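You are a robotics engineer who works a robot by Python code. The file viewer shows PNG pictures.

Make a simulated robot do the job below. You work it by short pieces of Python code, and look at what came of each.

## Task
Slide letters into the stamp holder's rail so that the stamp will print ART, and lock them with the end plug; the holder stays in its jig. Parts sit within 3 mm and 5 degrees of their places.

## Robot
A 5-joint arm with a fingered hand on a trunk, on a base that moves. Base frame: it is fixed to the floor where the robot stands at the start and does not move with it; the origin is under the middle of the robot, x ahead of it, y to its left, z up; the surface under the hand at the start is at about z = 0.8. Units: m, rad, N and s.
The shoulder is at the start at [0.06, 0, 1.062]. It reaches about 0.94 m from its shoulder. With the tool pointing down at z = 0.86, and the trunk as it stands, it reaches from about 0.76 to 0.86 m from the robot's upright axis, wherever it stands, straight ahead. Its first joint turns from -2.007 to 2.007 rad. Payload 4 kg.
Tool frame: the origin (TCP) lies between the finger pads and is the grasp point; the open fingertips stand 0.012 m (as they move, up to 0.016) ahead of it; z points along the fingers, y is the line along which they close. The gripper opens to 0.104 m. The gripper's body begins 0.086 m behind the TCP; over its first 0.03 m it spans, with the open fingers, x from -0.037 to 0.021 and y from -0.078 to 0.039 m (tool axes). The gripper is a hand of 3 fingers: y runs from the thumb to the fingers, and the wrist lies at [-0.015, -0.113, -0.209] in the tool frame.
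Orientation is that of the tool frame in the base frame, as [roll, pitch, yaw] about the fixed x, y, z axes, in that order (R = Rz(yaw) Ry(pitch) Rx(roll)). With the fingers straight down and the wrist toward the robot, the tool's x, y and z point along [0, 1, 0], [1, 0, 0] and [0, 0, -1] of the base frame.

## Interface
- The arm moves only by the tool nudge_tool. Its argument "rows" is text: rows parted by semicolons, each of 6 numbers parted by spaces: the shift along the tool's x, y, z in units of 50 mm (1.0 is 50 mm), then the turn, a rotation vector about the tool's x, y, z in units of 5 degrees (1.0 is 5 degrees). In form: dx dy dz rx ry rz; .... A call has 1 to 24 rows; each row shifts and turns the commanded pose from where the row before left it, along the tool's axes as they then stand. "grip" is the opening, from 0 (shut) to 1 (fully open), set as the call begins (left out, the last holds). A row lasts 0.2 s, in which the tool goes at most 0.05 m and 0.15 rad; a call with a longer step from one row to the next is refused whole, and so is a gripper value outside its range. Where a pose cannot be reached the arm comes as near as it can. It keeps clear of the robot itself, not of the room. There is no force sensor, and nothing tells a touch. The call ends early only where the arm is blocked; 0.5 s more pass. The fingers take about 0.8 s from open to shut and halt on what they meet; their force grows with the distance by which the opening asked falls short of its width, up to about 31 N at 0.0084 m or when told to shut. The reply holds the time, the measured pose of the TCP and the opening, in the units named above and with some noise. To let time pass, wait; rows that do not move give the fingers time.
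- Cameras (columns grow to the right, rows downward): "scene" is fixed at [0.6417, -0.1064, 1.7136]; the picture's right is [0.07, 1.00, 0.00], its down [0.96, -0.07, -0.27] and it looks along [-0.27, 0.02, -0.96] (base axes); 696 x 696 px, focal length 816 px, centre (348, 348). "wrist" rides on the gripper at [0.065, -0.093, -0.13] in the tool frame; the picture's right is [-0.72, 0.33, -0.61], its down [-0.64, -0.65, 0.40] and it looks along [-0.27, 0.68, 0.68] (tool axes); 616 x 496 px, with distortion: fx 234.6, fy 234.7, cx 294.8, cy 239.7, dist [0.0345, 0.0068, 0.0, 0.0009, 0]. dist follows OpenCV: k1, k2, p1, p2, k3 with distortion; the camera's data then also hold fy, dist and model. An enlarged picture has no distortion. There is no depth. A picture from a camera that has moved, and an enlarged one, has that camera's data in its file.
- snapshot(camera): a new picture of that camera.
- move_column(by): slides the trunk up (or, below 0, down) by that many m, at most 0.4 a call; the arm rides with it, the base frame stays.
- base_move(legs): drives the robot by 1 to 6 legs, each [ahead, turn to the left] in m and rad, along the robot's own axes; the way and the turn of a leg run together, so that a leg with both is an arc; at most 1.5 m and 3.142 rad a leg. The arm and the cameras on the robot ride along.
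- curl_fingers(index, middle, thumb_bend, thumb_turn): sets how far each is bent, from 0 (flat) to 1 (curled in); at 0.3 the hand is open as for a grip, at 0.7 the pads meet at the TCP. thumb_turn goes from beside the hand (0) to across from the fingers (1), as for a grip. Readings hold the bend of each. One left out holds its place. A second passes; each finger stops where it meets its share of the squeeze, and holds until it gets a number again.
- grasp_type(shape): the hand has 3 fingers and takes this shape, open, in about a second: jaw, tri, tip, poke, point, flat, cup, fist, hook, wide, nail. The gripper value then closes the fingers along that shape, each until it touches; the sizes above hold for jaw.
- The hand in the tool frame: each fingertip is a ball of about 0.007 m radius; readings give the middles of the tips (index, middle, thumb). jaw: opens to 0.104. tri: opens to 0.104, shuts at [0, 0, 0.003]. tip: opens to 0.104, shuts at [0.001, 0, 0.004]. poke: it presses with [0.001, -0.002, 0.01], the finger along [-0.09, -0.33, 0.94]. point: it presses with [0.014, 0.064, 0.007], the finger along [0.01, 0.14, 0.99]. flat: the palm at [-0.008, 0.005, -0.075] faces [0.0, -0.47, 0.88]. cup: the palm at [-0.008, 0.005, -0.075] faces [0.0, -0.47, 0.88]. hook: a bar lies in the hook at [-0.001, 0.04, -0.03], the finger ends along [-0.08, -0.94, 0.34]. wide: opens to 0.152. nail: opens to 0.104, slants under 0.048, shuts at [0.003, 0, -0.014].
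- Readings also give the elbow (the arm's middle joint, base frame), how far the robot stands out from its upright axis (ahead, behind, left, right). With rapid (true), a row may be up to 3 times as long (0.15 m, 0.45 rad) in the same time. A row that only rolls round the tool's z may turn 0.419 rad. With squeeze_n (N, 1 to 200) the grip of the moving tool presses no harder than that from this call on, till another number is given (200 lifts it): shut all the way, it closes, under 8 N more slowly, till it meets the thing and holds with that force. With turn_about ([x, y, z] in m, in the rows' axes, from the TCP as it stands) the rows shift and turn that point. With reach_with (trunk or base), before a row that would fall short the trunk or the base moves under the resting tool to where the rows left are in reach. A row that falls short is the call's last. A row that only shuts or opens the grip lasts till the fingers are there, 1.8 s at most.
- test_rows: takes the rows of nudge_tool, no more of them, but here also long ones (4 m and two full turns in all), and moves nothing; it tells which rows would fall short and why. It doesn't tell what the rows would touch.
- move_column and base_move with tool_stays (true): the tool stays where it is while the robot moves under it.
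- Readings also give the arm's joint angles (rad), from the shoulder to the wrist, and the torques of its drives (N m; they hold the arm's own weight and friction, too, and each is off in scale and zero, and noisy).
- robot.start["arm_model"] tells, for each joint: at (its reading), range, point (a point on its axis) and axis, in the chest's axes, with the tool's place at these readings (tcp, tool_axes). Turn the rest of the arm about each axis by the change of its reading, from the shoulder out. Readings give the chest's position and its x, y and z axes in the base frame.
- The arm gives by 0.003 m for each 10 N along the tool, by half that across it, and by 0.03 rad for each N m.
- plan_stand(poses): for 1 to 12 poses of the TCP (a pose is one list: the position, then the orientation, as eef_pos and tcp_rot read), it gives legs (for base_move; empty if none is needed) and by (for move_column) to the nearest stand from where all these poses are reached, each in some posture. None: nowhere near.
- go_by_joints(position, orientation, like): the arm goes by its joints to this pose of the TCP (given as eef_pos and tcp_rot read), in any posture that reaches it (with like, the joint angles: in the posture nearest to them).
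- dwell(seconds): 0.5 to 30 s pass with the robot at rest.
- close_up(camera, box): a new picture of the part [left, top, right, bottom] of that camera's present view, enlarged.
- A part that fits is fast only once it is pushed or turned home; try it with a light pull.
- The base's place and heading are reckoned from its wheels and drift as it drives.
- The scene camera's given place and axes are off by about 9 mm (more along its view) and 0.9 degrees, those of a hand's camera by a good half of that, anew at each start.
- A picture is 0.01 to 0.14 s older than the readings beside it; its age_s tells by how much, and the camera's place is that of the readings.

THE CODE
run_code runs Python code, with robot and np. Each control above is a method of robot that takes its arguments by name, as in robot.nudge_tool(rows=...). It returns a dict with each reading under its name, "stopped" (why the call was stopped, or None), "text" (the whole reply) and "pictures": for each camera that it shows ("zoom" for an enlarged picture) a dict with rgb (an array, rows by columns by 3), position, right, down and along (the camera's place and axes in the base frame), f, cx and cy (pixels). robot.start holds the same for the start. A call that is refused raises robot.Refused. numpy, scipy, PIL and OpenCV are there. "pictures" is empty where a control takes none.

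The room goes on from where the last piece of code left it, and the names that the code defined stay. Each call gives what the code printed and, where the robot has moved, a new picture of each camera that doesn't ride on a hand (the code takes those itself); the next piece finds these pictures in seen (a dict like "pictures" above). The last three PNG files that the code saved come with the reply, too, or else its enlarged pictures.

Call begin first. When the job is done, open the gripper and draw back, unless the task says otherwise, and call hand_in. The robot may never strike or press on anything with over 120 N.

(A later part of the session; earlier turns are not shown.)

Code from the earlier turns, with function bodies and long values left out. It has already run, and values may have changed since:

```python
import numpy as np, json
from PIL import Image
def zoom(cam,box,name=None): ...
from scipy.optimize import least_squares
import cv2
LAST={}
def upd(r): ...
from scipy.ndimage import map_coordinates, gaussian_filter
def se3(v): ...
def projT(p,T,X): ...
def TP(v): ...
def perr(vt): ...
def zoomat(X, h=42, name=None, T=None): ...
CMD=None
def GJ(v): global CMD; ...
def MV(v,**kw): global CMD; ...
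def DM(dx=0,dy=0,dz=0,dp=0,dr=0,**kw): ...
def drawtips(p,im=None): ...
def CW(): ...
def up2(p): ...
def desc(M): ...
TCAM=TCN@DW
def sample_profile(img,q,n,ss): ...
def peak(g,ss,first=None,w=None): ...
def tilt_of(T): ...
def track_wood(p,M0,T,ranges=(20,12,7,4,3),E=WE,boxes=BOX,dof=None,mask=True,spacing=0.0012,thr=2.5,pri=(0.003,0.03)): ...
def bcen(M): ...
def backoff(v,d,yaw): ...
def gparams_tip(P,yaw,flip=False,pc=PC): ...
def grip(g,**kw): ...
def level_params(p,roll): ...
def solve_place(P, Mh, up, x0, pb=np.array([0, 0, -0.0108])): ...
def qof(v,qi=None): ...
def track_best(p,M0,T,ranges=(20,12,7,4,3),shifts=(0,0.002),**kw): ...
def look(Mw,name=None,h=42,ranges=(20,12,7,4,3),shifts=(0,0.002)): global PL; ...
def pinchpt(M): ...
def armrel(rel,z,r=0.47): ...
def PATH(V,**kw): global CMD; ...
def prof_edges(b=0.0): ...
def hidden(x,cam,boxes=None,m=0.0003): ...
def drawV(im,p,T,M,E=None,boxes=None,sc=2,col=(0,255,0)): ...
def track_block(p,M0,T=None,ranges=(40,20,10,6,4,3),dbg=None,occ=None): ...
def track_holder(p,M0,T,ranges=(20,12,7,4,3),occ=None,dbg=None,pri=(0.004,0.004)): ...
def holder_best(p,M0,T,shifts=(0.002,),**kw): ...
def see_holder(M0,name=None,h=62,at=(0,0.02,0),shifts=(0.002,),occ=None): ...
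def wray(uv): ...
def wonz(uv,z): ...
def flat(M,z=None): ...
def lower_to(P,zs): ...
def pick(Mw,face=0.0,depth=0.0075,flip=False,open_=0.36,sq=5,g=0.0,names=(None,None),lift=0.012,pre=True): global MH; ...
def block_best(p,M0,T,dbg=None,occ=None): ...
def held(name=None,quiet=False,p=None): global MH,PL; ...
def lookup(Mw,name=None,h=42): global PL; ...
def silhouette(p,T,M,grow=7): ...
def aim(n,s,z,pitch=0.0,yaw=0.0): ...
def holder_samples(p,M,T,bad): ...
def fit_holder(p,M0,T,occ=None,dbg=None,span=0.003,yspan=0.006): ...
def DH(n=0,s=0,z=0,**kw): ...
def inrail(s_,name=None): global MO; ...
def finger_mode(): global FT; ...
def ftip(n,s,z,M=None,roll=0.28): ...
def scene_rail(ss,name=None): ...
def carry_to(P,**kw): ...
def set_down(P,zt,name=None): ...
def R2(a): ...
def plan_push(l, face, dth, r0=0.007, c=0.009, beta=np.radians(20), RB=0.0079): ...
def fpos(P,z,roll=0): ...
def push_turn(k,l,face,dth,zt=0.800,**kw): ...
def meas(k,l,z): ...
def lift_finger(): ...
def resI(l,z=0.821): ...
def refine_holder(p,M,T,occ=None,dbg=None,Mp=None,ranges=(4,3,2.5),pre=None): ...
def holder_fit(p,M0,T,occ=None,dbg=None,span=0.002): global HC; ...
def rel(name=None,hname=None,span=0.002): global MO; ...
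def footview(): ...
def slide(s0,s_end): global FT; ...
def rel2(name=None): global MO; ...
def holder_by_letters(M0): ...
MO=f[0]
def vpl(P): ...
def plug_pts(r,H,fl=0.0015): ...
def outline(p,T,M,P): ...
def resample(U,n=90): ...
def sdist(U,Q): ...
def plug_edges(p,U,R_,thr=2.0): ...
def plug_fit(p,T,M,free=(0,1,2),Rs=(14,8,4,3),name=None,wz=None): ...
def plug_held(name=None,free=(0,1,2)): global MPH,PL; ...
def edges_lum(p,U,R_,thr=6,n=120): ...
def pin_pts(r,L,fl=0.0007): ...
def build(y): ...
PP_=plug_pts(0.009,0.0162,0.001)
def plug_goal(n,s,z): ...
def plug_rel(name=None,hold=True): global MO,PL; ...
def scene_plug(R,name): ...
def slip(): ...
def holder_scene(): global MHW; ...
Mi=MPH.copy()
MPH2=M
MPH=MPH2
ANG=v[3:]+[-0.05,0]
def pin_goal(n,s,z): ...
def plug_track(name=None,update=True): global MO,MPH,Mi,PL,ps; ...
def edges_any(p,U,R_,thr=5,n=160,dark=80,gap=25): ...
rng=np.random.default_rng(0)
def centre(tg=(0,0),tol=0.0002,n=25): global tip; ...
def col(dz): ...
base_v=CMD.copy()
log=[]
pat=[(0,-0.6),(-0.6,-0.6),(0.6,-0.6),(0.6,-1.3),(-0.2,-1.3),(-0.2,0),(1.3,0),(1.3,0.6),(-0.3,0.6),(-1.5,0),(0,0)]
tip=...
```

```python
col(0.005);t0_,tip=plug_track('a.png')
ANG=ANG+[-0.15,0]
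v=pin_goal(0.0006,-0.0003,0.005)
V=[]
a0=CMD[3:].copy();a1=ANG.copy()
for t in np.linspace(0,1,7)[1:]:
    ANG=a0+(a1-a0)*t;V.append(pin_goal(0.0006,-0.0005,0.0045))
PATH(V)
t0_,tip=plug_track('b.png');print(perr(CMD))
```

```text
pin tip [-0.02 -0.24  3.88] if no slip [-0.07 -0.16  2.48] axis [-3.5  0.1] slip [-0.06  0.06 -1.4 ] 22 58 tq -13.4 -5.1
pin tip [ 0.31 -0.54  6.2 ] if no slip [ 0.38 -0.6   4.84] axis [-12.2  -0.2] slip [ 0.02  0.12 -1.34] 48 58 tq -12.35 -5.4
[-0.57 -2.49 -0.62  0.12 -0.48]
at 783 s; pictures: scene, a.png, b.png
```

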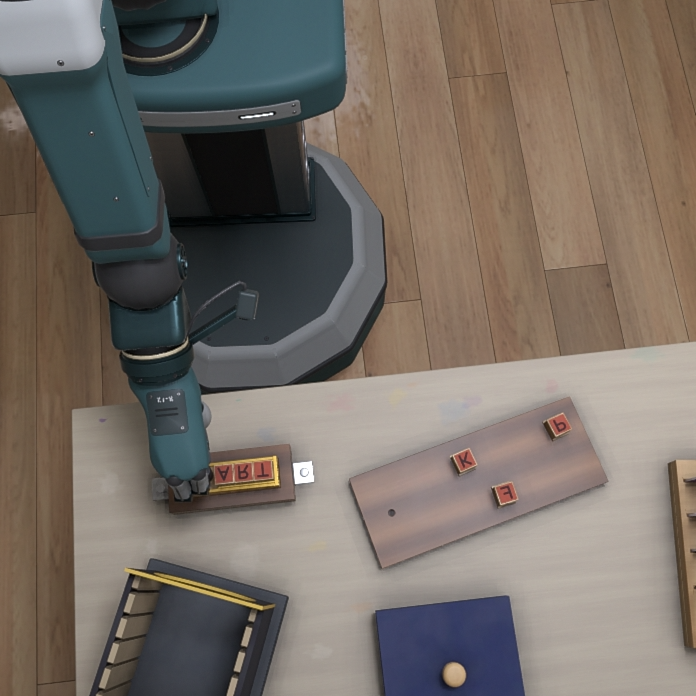

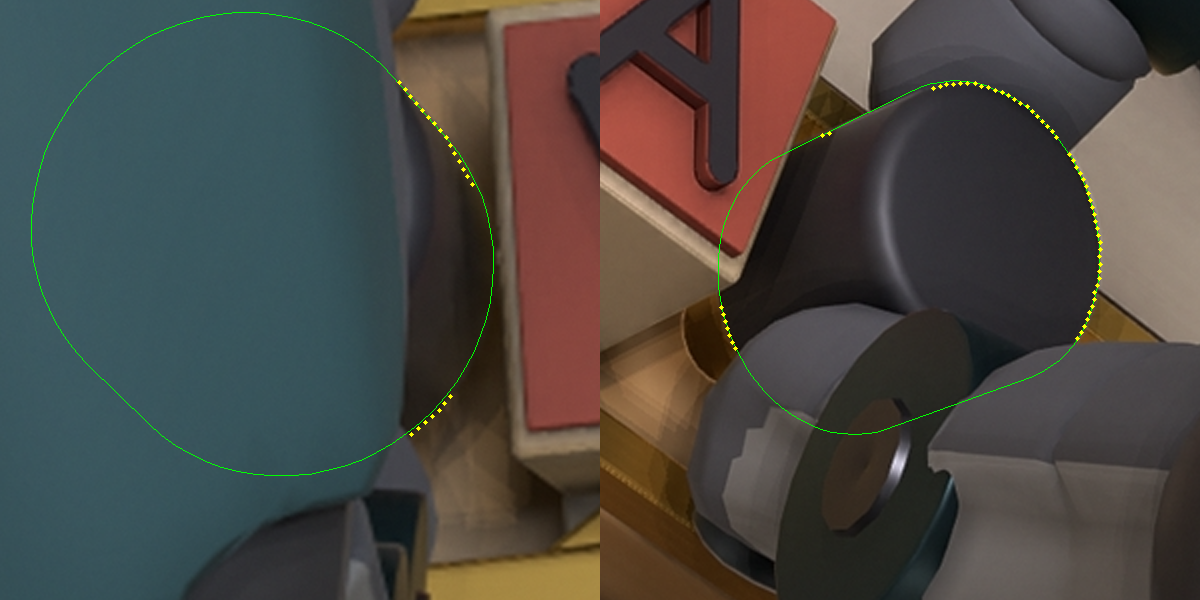

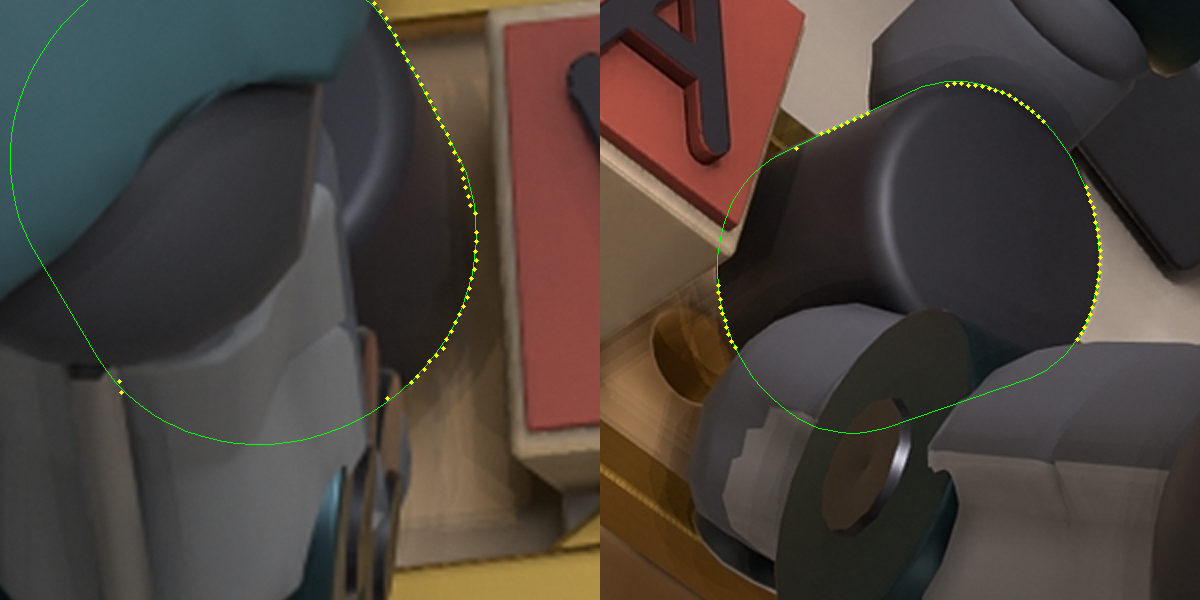

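```python
MPH=MPH.copy();MPH[:3,3]+=[0.00002,0.00012,-0.00134]
def centre(tg=(0,0),tol=(0.0003,0.00022),n=25,z=0.003):
    global tip
    for i in range(n):
        t0_,tip=plug_track();e=tip[:2]-np.array(tg)
        if (np.abs(e)<np.array(tol)).all(): return True
        d=-0.7*e*(np.abs(e)>0.00012)
        DH(d[0],d[1],rng.uniform(-1,1)*0.0005+0.5*(z-tip[2]))
    return False
print(centre((0.0002,0)))
col(-(tip[2]-0.0012));t0_,tip=plug_track()
for i in range(5):
    col(-0.0007);t0_,tip=plug_track('a.png')
    if tip[2]-t0_[2]>0.0005: break
```

```text
pin tip [ 0.32 -0.55  6.2 ] if no slip [ 0.23 -0.59  6.15] axis [-12.2  -0.2] slip [-0.   -0.01 -0.03] 49 57 tq -12.35 -5.4
pin tip [ 0.48 -0.56  4.94] if no slip [ 0.4  -0.55  4.9 ] axis [-12.1  -0. ] slip [-0.03 -0.01 -0.02] 39 59 tq -11.92 -4.78
pin tip [0.64 0.43 3.68] if no slip [0.69 0.47 3.64] axis [-11.7   0. ] slip [-0.05 -0.09 -0.05] 21 53 tq -12.86 -5.56
pin tip [-0.26  0.6   3.66] if no slip [-0.16  0.58  3.6 ] axis [-11.7  -0.1] slip [-0.02 -0.13 -0.08] 19 56 tq -13.07 -4.55
pin tip [ 0.68 -0.54  3.51] if no slip [ 0.66 -0.46  3.49] axis [-11.9   0.2] slip [-0.08 -0.05 -0.01] 31 58 tq -12.39 -4.51
pin tip [ 0.69 -0.56  3.51] if no slip [ 0.68 -0.51  3.48] axis [-11.9   0.1] slip [-0.06 -0.06 -0.03] 32 58 tq -12.61 -5.17
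pin tip [-0.12  0.43  3.35] if no slip [-0.12  0.56  3.42] axis [-11.7   0. ] slip [-0.13 -0.05  0.07] 21 56 tq -12.81 -4.72
pin tip [0.75 0.51 3.36] if no slip [0.88 0.48 3.28] axis [-11.7  -0.1] slip [-0.   -0.16 -0.11] 20 54 tq -12.33 -4.94
pin tip [-0.09 -0.42  3.1 ] if no slip [-0.06 -0.32  3.09] axis [-11.8   0.2] slip [-0.09 -0.08 -0.01] 26 58 tq -12.26 -4.48
pin tip [-0.12 -0.46  3.14] if no slip [-0.13 -0.41  3.14] axis [-11.8   0. ] slip [-0.07 -0.05 -0.  ] 28 57 tq -12.06 -4.38
pin tip [-0.18  0.46  2.12] if no slip [-0.07  0.45  2.11] axis [-11.5  -0.1] slip [-0.03 -0.13 -0.04] 18 54 tq -11.8 -5.32
pin tip [0.01 0.5  2.99] if no slip [0.09 0.55 2.97] axis [-11.7   0. ] slip [-0.06 -0.11 -0.03] 21 52 tq -12.82 -4.71
pin tip [ 0.01 -0.46  2.93] if no slip [ 0.01 -0.39  2.93] axis [-11.9   0.1] slip [-0.07 -0.06 -0.01] 28 56 tq -11.98 -4.6
pin tip [ 0.1  -0.03  2.9 ] if no slip [0.07 0.04 2.89] axis [-11.9   0.1] slip [-0.07 -0.04 -0.  ] 26 56 tq -12.04 -4.49
True
pin tip [0.08 0.01 1.86] if no slip [0.09 0.09 1.86] axis [-11.7   0.1] slip [-0.08 -0.06  0.  ] 22 51 tq -12.02 -5.06
pin tip [0.35 0.04 0.79] if no slip [0.42 0.13 0.8 ] axis [-11.6   0.2] slip [-0.09 -0.1  -0.01] 21 50 tq -11.91 -4.7
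pin tip [ 0.19  0.1  -0.05] if no slip [ 0.18  0.19 -0.42] axis [-11.3   0.1] slip [-0.09  0.1  -0.37] 15 55 tq -11.64 -4.75
pin tip [0.27 0.09 0.03] if no slip [ 0.3   0.13 -0.35] axis [-11.2  -0.1] slip [-0.07  0.08 -0.38] 16 51 tq -12.64 -4.56
pin tip [ 0.23  0.09 -0.13] if no slip [ 0.29  0.16 -1.07] axis [-11.3   0. ] slip [-0.08  0.16 -0.93] 16 55 tq -12.4 -4.96
at 792 s; pictures: scene, a.png
```

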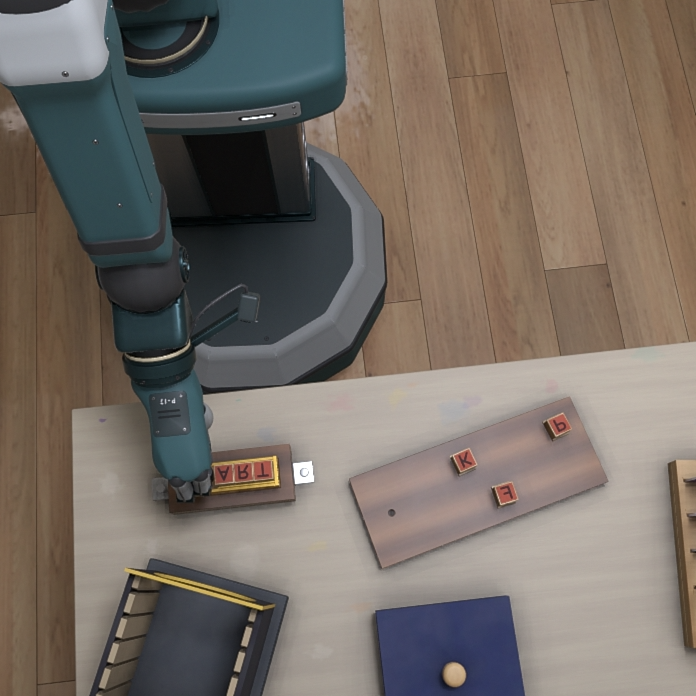

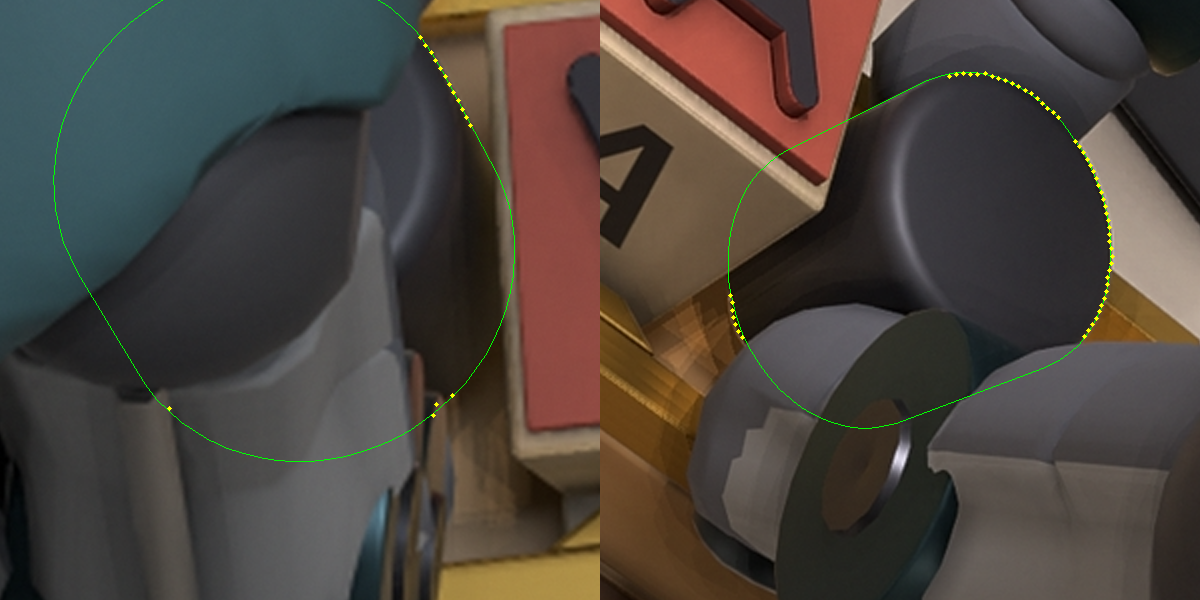

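```python
base_v=CMD.copy();log=[]
pat=[(-0.7,0),(-1.4,0),(-0.7,0),(0,0),(0,-0.8),(0,-1.6),(0,-0.8),(0,0),(0,0.8),(0,0)]
for a_,b_ in pat:
    MV(base_v+np.r_[MO[:3,:3]@[a_*1e-3,b_*1e-3,0],0,0],step=0.0005)
    print((a_,b_),end=' ');t0_,tip=plug_track('a.png');log.append((t0_,tip))
    if tip[2]<-0.0008: break
holder_scene()
```

```text
(-0.7, 0) pin tip [ 0.2   0.08 -0.15] if no slip [ 0.23  0.16 -1.08] axis [-11.3   0. ] slip [-0.08  0.18 -0.92] 16 56 tq -11.94 -4.33
(-1.4, 0) pin tip [0.05 1.12 0.  ] if no slip [ 0.28  1.1  -1.03] axis [-11.4   0.2] slip [ 0.04 -0.   -1.05] 10 53 tq -11.7 -4.62
(-0.7, 0) pin tip [ 0.09  0.19 -0.19] if no slip [ 0.14  0.23 -0.94] axis [-11.2   0.1] slip [-0.04  0.13 -0.74] 15 55 tq -11.75 -4.99
(0, 0) pin tip [ 0.1   0.11 -0.23] if no slip [ 0.11  0.13 -0.95] axis [-11.2   0. ] slip [-0.03  0.16 -0.7 ] 15 55 tq -11.86 -4.95
(0, -0.8) pin tip [ 0.64  0.02 -0.2 ] if no slip [ 0.87  0.03 -0.95] axis [-10.9  -0.1] slip [-0.03 -0.01 -0.79] 17 57 tq -11.98 -5.17
(0, -1.6) pin tip [ 0.51 -0.51 -0.09] if no slip [ 0.7  -0.79 -0.81] axis [-11.3  -0.7] slip [ 0.18 -0.02 -0.74] 17 53 tq -12.3 -4.45
(0, -0.8) pin tip [ 0.62 -0.08 -0.2 ] if no slip [ 0.72  0.01 -0.81] axis [-11.   -0.1] slip [-0.12  0.08 -0.62] 17 56 tq -12.2 -4.22
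(0, 0) pin tip [ 0.36  0.1  -0.31] if no slip [ 0.3   0.21 -1.47] axis [-11.4   0.1] slip [-0.11  0.32 -1.11] 16 55 tq -12.4 -3.92
(0, 0.8) pin tip [-0.05  1.24 -0.07] if no slip [ 0.03  1.41 -1.4 ] axis [-11.4   0.3] slip [-0.14  0.21 -1.32] 6 51 tq -12.07 -3.5
(0, 0) pin tip [0.06 0.45 0.14] if no slip [-0.14  0.63 -0.57] axis [-11.5   0.3] slip [-0.15  0.34 -0.64] 13 54 tq -12.23 -5.0
holder in scene 3 (array([ 528.15, -247.98,  834.17]), array([0.  , 0.  , 2.43]))
at 797 s; pictures: scene, a.png
```

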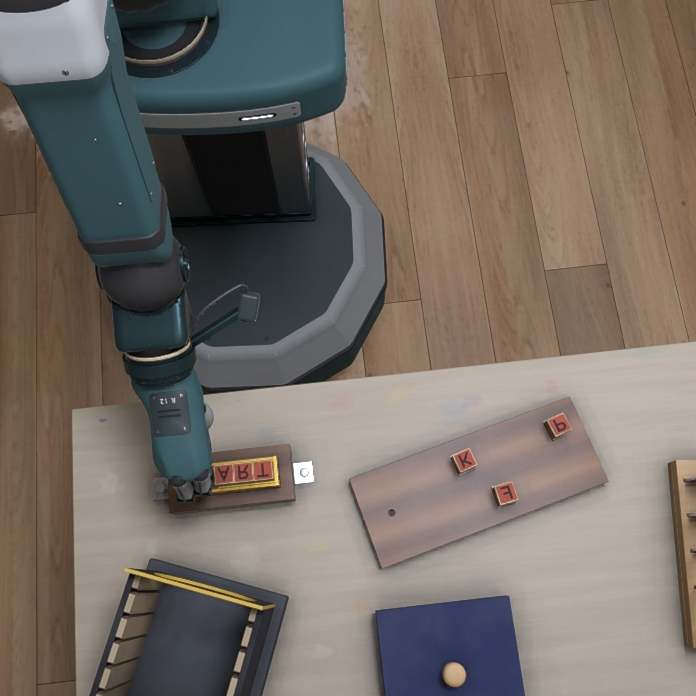

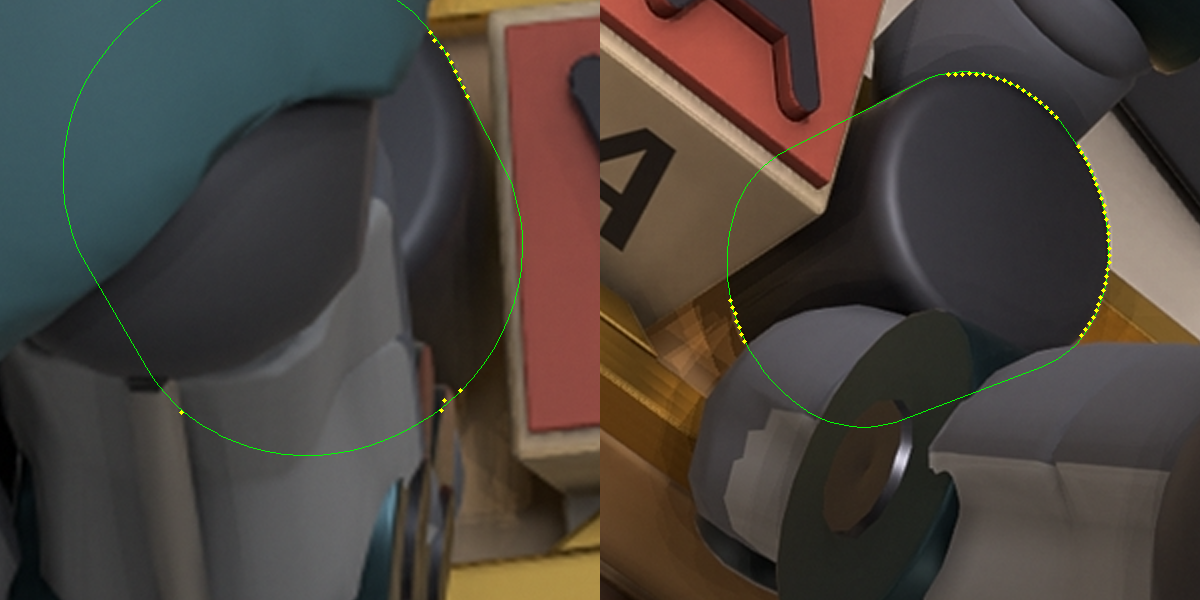

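```python
col(0.004);DH(0,-0.0015,0.001);DH(0,0,0.022,step=0.003)
t0_,tip=plug_track();
a0=CMD[3:].copy();a1=plug_goal(0,0,0.03)[3:];V=[]
for t in np.linspace(0,1,7)[1:]:
    ANG=a0+(a1-a0)*t;V.append(pin_goal(0,-0.002,0.027))
PATH(V)
t0_,tip=plug_track('a.png');MPH=build(np.r_[(np.linalg.inv(TP(CMD))@MO)[:3,:3]@(tip-t0_),0,0]);print(desc(MPH))
t0_,tip=plug_track()
zb=zoom('scene',[360,480,424,544],'b.png')
print(LAST['fingertips'],LAST['gripper_width'])
Image.fromarray(drawtips(PL)).save('c.png')
```

```text
pin tip [ 0.02 -2.23 28.01] if no slip [ 0.13 -1.92 27.14] axis [-11.1   1.1] slip [-0.19  0.11 -0.87] 49 61 tq -11.28 -5.11
pin tip [-0.83 -1.93 27.75] if no slip [-0.75 -1.64 26.8 ] axis [0.6 0.9] slip [-0.19  0.   -0.95] 41 91 tq -11.55 -5.9
(array([-0.26, -1.92, 11.58]), array([179.08,  -1.15, 111.94]))
pin tip [-0.82 -1.92 27.76] if no slip [-0.83 -1.93 27.75] axis [0.6 0.8] slip [ 0.11  0.06 -0.  ] 41 90 tq -11.55 -5.9
[[0.0012, 0.0121, 0.0045], [-0.0075, -0.0033, -0.0481], [-0.0003, -0.0161, 0.0029]] 0.0125
at 802 s; pictures: scene, a.png, b.png, c.png
```

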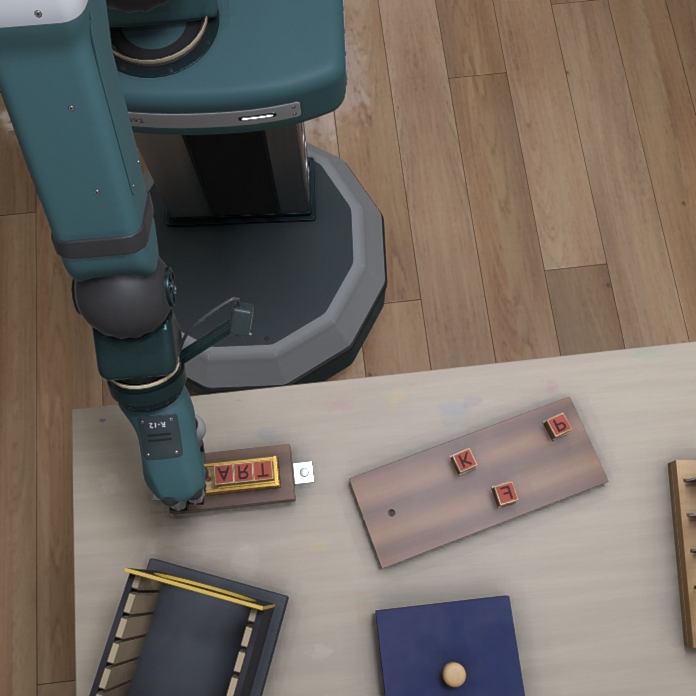

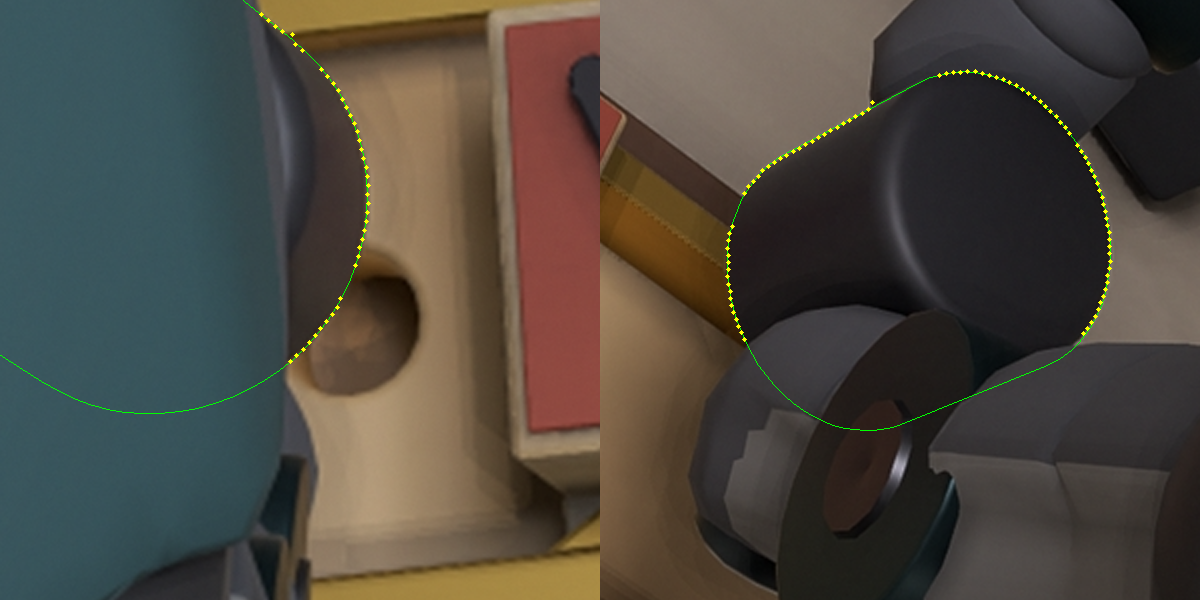

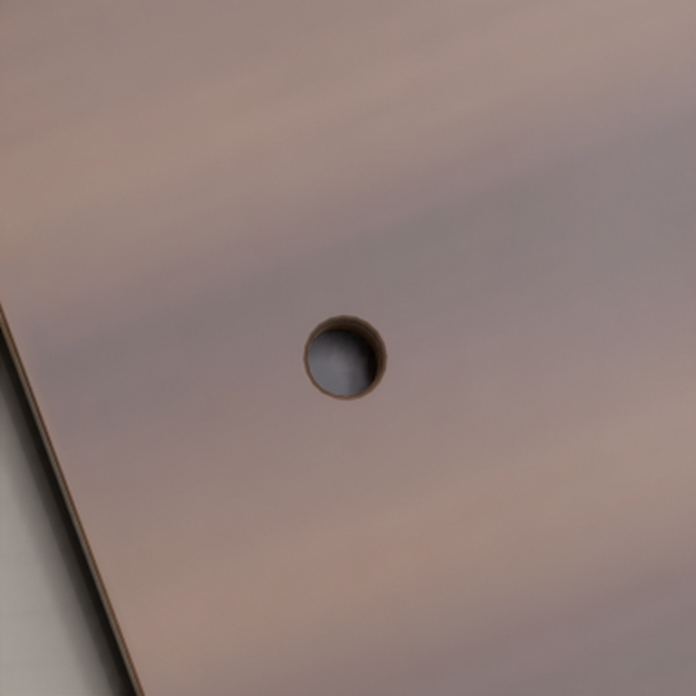

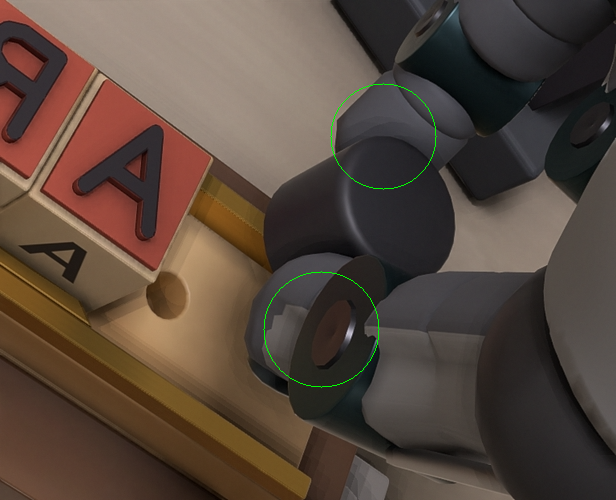

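```python
MPH=build(np.r_[0.0001,0.00005,0,0,0])
BHo=np.array([0.5763,-0.0556,0.8139]);MO_h=MO.copy()
def pin_at(P):
    p=np.array(P,float)
    for i in range(6): v=np.r_[p,ANG];p=p+P-(TP(v)@MPH@[0,0,-0.007,1])[:3]
    return np.r_[p,ANG]
DM(dz=0.03,step=0.006)
MV(pin_at(np.r_[BHo[:2],0.89]),step=0.012)
GJ(pin_at(BHo+[0,0,0.05]))
MV(pin_at(BHo+[0,0,0.016]),step=0.005)
RB=0.0038
def board_track(name=None,free_r=False):
    global BHo,RB,PL,Mi
    PL=zoomat((MPH2@[0,0,0.0,1])[:3],T=np.eye(4));Tc=CW();a=np.linspace(0,2*np.pi,48,endpoint=False)
    circ=lambda x:projT(PL,Tc,np.c_[x[0]+x[2]*np.cos(a),x[1]+x[2]*np.sin(a),np.full(48,BHo[2])])
    Mi=MPH.copy();y=np.zeros(5)
    for R_ in (8,4,2.5):
        Qw=edges_any(PL,outline(PL,TCAM,build(y),PP_),R_,thr=3,gap=18)
        def res(q):
            r=sdist(outline(PL,TCAM,build(np.r_[q,0,0]),PP_),Qw);return np.r_[r/(1+(r/(R_/5))**2)**0.3,q[1]/0.00003]
        y[:3]=least_squares(res,y[:3],x_scale=1e-3).x
    Uk=outline(PL,TCAM,build(y),PP_);f=gaussian_filter(PL['rgb'].astype(float)[...,0],0.7);x=np.r_[BHo[:2],RB];Q=[]
    for R_ in (14,8,4,2.5):
        ss=np.arange(-R_,R_+.01,0.25);Q=[]
        for q,nn in zip(*resample(circ(x),48)):
            k=peak(np.gradient(sample_profile(f,q,nn,ss))*4,ss)
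            if k is not None and k[1]>3:
                u=q+nn*k[0]
                if sdist(Uk,u[None])[0]>4 and np.linalg.norm(u-[322,325])>80: Q.append(u)
        Q=np.array(Q)
        if len(Q)<10: break
        def res(x):
            r=sdist(circ(x),Q);return np.r_[r/(1+(r/(R_/5))**2)**0.3,(x[2]-RB)/(0.001 if free_r else 1e-6)]
        x=least_squares(res,x,x_scale=1e-3).x
    if len(Q)>=10: BHo[:2]=x[:2];RB=x[2]
    tip=(TP(CMD)@build(y)@[0,0,-0.007,1])[:3]-BHo
    print('hole',np.round(BHo*1000,2),'r',round(RB*1000,2),len(Q),'pin tip',np.round(tip*1000,2),'slip',np.round(y[:3]*1000,2),'tq',LAST['joint torques'][1::2])
    if name:
        im=up2(PL);cv2.polylines(im,[np.int32(Uk*2),np.int32(circ(x)*2)],True,(0,255,0),1)
        for q in list(Q)+list(Qw): cv2.circle(im,tuple(np.int32(q*2)),2,(255,255,0),-1)
        Image.fromarray(im[200:850,200:1000]).save(name)
    return tip,y[:3]
tip,sl=board_track('a.png',True)
```

```text
hole [575.73 -56.02 813.9 ] r 3.62 48 pin tip [ 0.5   0.6  16.09] slip [ 0.19  0.01 -0.09] tq [-16.09, -5.48, -1.34]
at 810 s; pictures: scene, a.png
```

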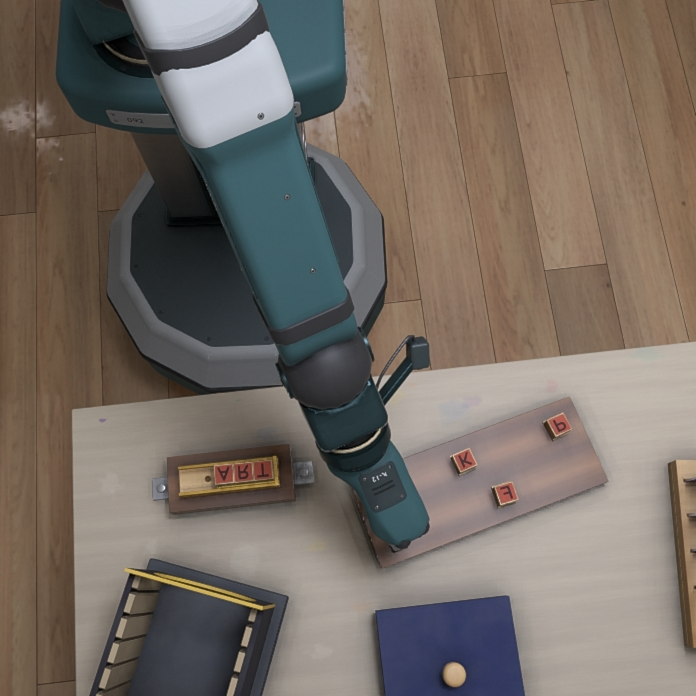

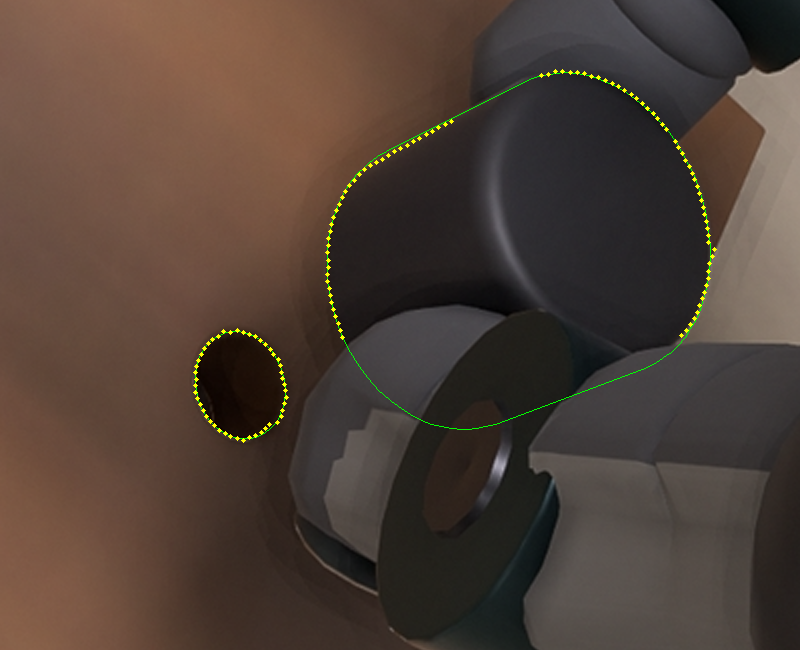

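```python
DM(-tip[0],-tip[1],-0.009,step=0.003)
for i in range(15):
    tip,sl=board_track('a.png')
    if np.linalg.norm(tip[:2])<0.0003: break
    DM(-0.7*tip[0],-0.7*tip[1],rng.uniform(-1,1)*0.0005+0.4*(0.007-tip[2]))
col(-(tip[2]-0.0012));tip,sl=board_track('b.png')
for i in range(5):
    col(-0.001);tip,sl=board_track('c.png')
    if sl[2]<-0.0006: break
```

```text
hole [575.6  -55.89 813.9 ] r 3.62 21 pin tip [ 0.09 -0.02  7.1 ] slip [ 0.31  0.01 -0.1 ] tq [-16.4, -6.0, -1.29]
hole [575.6  -55.89 813.9 ] r 3.62 9 pin tip [0.07 0.01 1.21] slip [ 0.34  0.   -0.11] tq [-16.59, -6.12, -1.24]
hole [575.6  -55.89 813.9 ] r 3.62 5 pin tip [0.07 0.01 0.21] slip [ 0.34  0.   -0.1 ] tq [-15.32, -6.39, -1.34]
hole [575.6  -55.89 813.9 ] r 3.62 0 pin tip [ 0.07  0.02 -0.79] slip [ 0.35  0.   -0.11] tq [-16.84, -5.42, -1.18]
hole [575.6  -55.89 813.9 ] r 3.62 0 pin tip [ 0.07  0.02 -1.79] slip [ 0.35  0.   -0.11] tq [-16.12, -5.96, -1.21]
hole [575.6  -55.89 813.9 ] r 3.62 0 pin tip [ 0.08 -0.   -2.79] slip [ 0.33  0.   -0.11] tq [-16.43, -6.29, -1.24]
hole [575.6  -55.89 813.9 ] r 3.62 0 pin tip [ 0.08 -0.   -3.79] slip [ 0.33  0.   -0.11] tq [-17.01, -7.26, -1.27]
at 815 s; pictures: scene, a.png, b.png, c.png
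```

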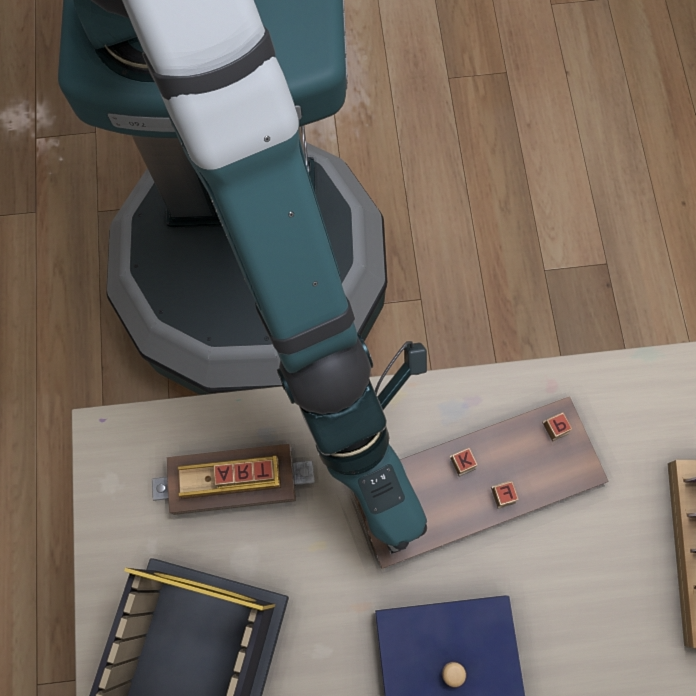

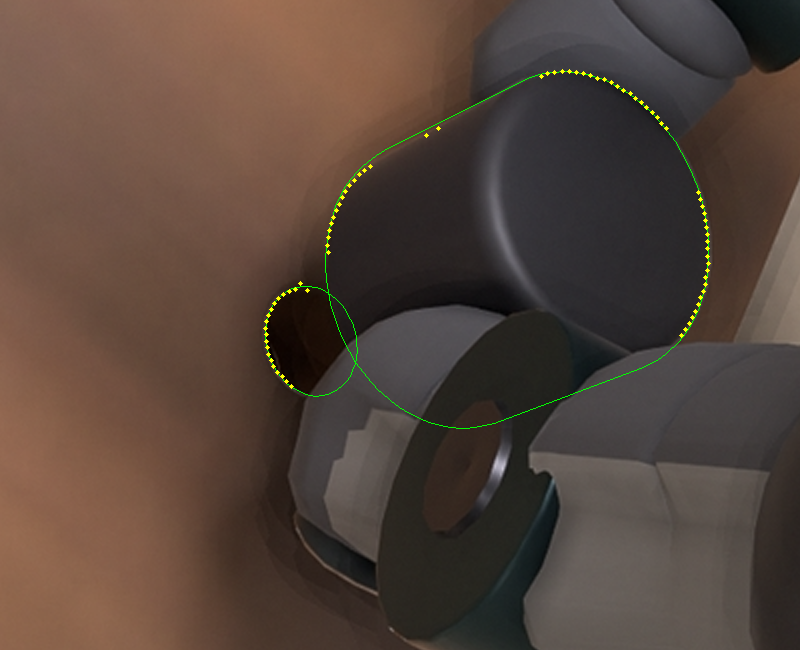

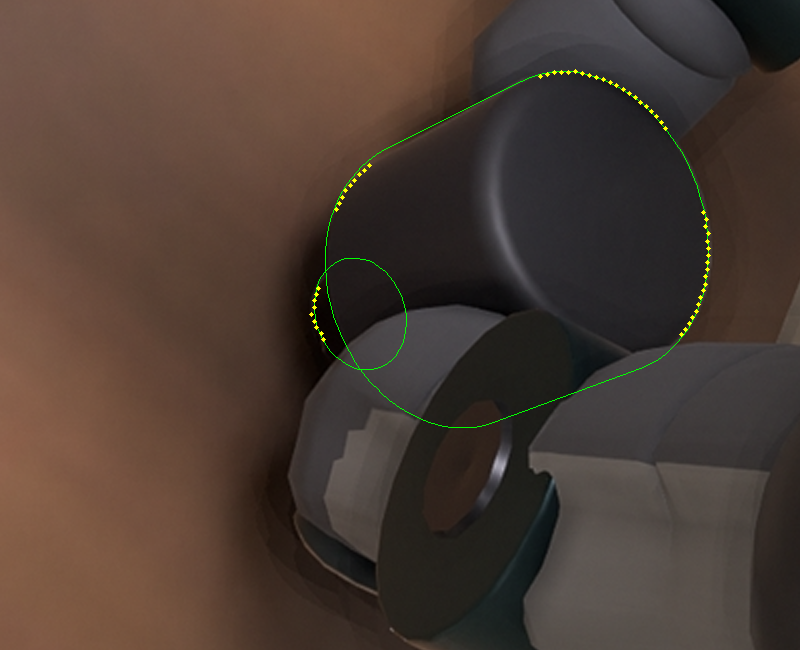

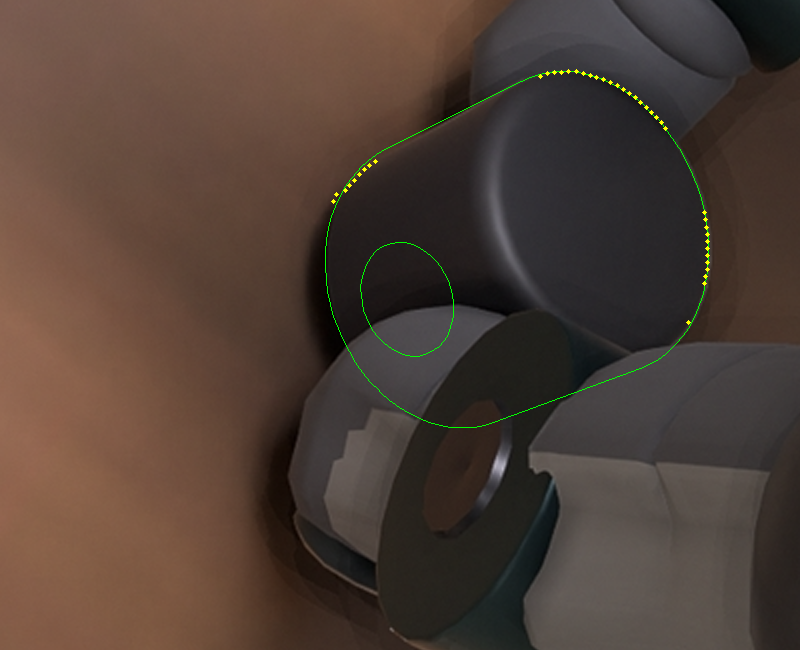

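```python
col(-0.0012)
grip(0.32);
DM(dz=0.006,step=0.002)
MP=se3(np.r_[BHo,0,0,0])
MV(vpl(np.r_[BHo[:2],0.8139+0.0132]),step=0.002)
for i in range(5):
    p=zoomat(MP[:3,3]+[0,0,0.008],T=TP(CMD));f=plug_fit(p,CW(),MP,free=(0,1),name='a.png')
    pb=(np.linalg.inv(f[0])@TP(CMD)@np.r_[0.0003,-0.0015,0.0035,1])[:3];print('pinch in plug',np.round(pb*1000,2),f[1:])
    if np.linalg.norm(pb[:2])<0.0005: break
    DM(-0.8*pb[0],-0.8*pb[1])
print(perr(CMD),LAST['fingertips'])
```

```text
grip 0.0331 [[-0.0001, 0.0236, 0.004], [-0.0075, -0.0033, -0.0481], [-0.0004, -0.025, 0.0032]] [0.56, 0.93, 0.56, 1.0]
pinch in plug [-0.73  0.25 13.2 ] (75, 0.26)
pinch in plug [ 0.8   0.22 13.2 ] (74, 0.38)
pinch in plug [-0.45 -0.54 13.2 ] (75, 0.41)
pinch in plug [-0.34 -0.6  13.2 ] (75, 0.45)
pinch in plug [-0.23 -0.56 13.2 ] (75, 0.44)
[ 0.91 -1.57  0.8  -0.26 -0.11] [[-0.0001, 0.0236, 0.004], [-0.0075, -0.0033, -0.0481], [-0.0004, -0.025, 0.0032]]
at 821 s; pictures: scene, a.png
```

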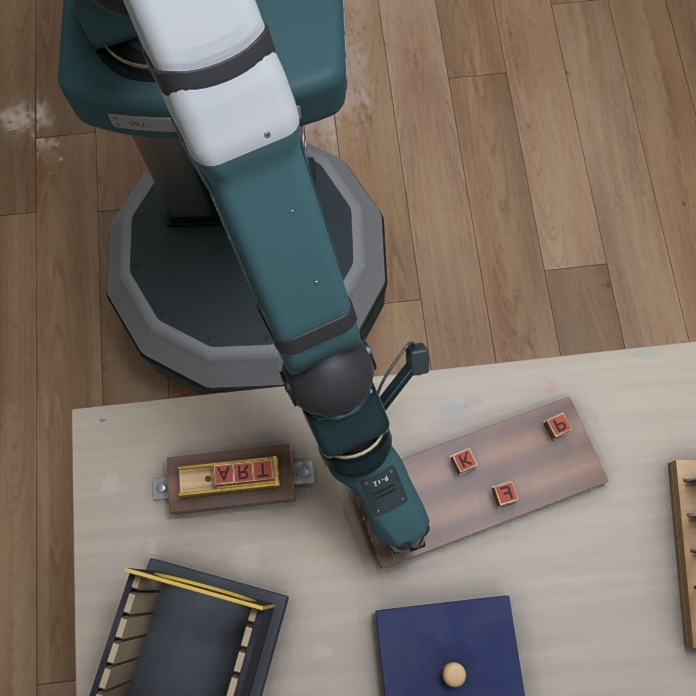

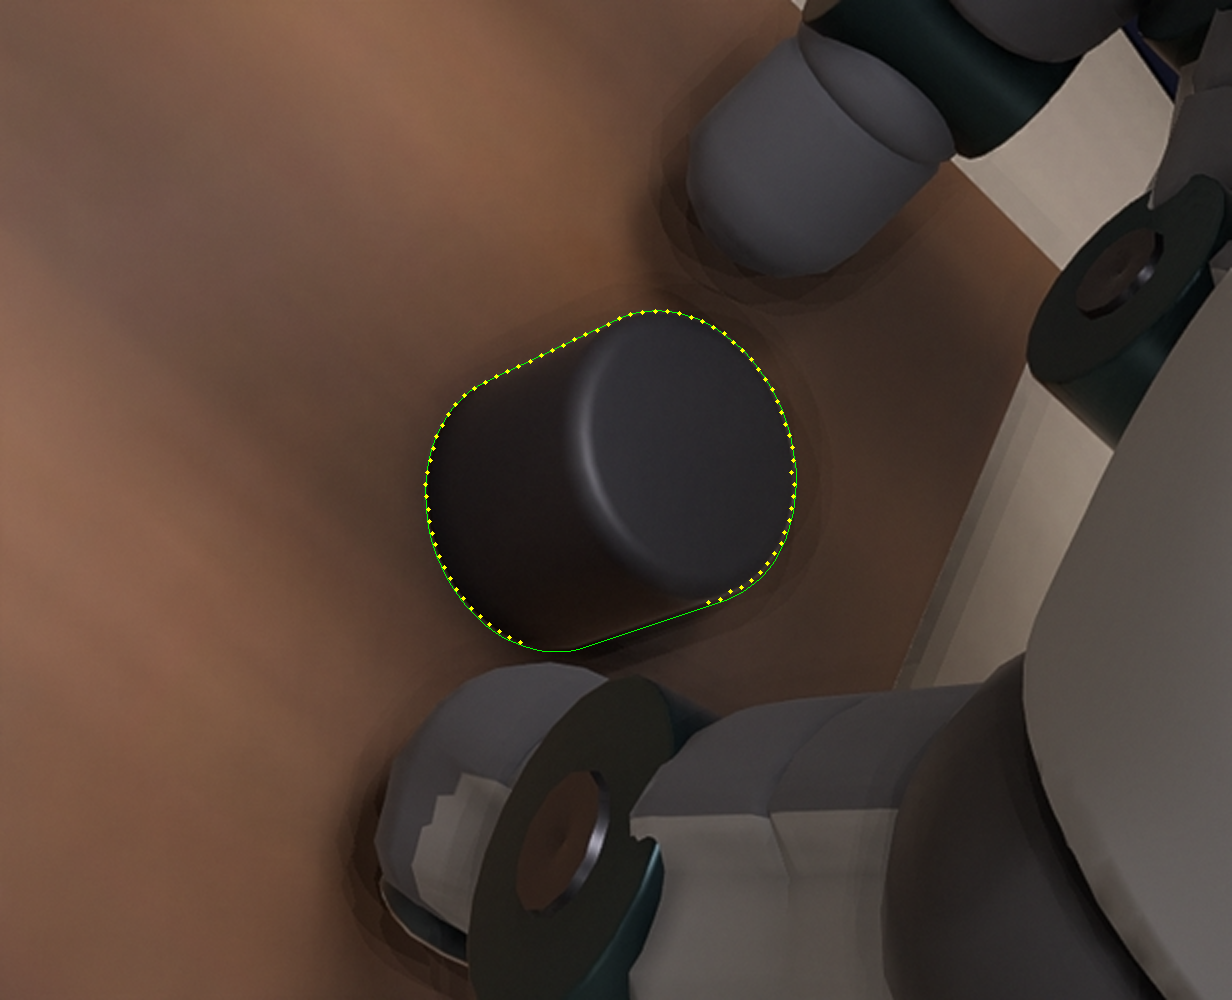

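```python
p=zoomat(MP[:3,3]+[0,0,0.008],T=TP(CMD));f=plug_fit(p,CW(),MP,free=(0,1))
MPH=np.linalg.inv(TP(CMD))@f[0];print(desc(MPH))
grip(0.10,squeeze_n=28)
def inhand_fit(name=None,free=(0,1,2),ypr=0.00003):
    global PL,Mi
    PL=zoomat((MPH2@[0,0,0.0,1])[:3],T=np.eye(4));Mi=MPH.copy();y=np.zeros(5)
    for R_ in (12,8,4,2.5):
        Qw=edges_any(PL,outline(PL,TCAM,build(y),PP_),R_,thr=2.5,gap=14)
        def res(q):
            r=sdist(outline(PL,TCAM,build(q),PP_),Qw);return np.r_[r/(1+(r/(R_/5))**2)**0.3,q[1]/ypr,q[3:]/0.01]
        y=least_squares(res,y,x_scale=[1e-3]*3+[.02]*2).x
    print('slip',np.round(y[:3]*1000,2),np.round(np.degrees(y[3:]),1),len(Qw),'tq',LAST['joint torques'][1::2],LAST['fingertips'][0],LAST['fingertips'][2],LAST['gripper_width'])
    if name:
        im=up2(PL);cv2.polylines(im,[np.int32(outline(PL,TCAM,build(y),PP_)*2)],True,(0,255,0),1)
        for q in Qw: cv2.circle(im,tuple(np.int32(q*2)),2,(255,255,0),-1)
        Image.fromarray(im[100:900,200:1100]).save(name)
    return y
inhand_fit('a.png')
col(0.002);inhand_fit()
upd(robot.dwell(seconds=3));inhand_fit('b.png')
```

```text
(array([ 0.65, -3.29, 16.7 ]), array([180.  ,   0.  , 111.95]))
grip 0.0133 [[0.0007, 0.0118, 0.004], [-0.008, -0.0029, -0.0577], [-0.0004, -0.0139, 0.0026]] [0.65, 1.0, 0.64, 1.0]
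slip [ 0.66  0.   -0.65] [ 0.  -0.2] 68 tq [-15.78, -6.88, -1.23] [0.0007, 0.0118, 0.004] [-0.0004, -0.0139, 0.0026] 0.0133
slip [ 0.57 -0.   -0.03] [ 0.1 -0.3] 76 tq [-16.13, -6.37, -1.23] [0.0007, 0.0118, 0.004] [0.0019, -0.0152, 0.0032] 0.0133
slip [ 0.73 -0.   -0.25] [ 0.  -0.3] 75 tq [-16.64, -6.06, -1.15] [0.0007, 0.0118, 0.004] [0.0003, -0.0141, 0.0014] 0.0135
at 827 s; pictures: scene, a.png, b.png
```

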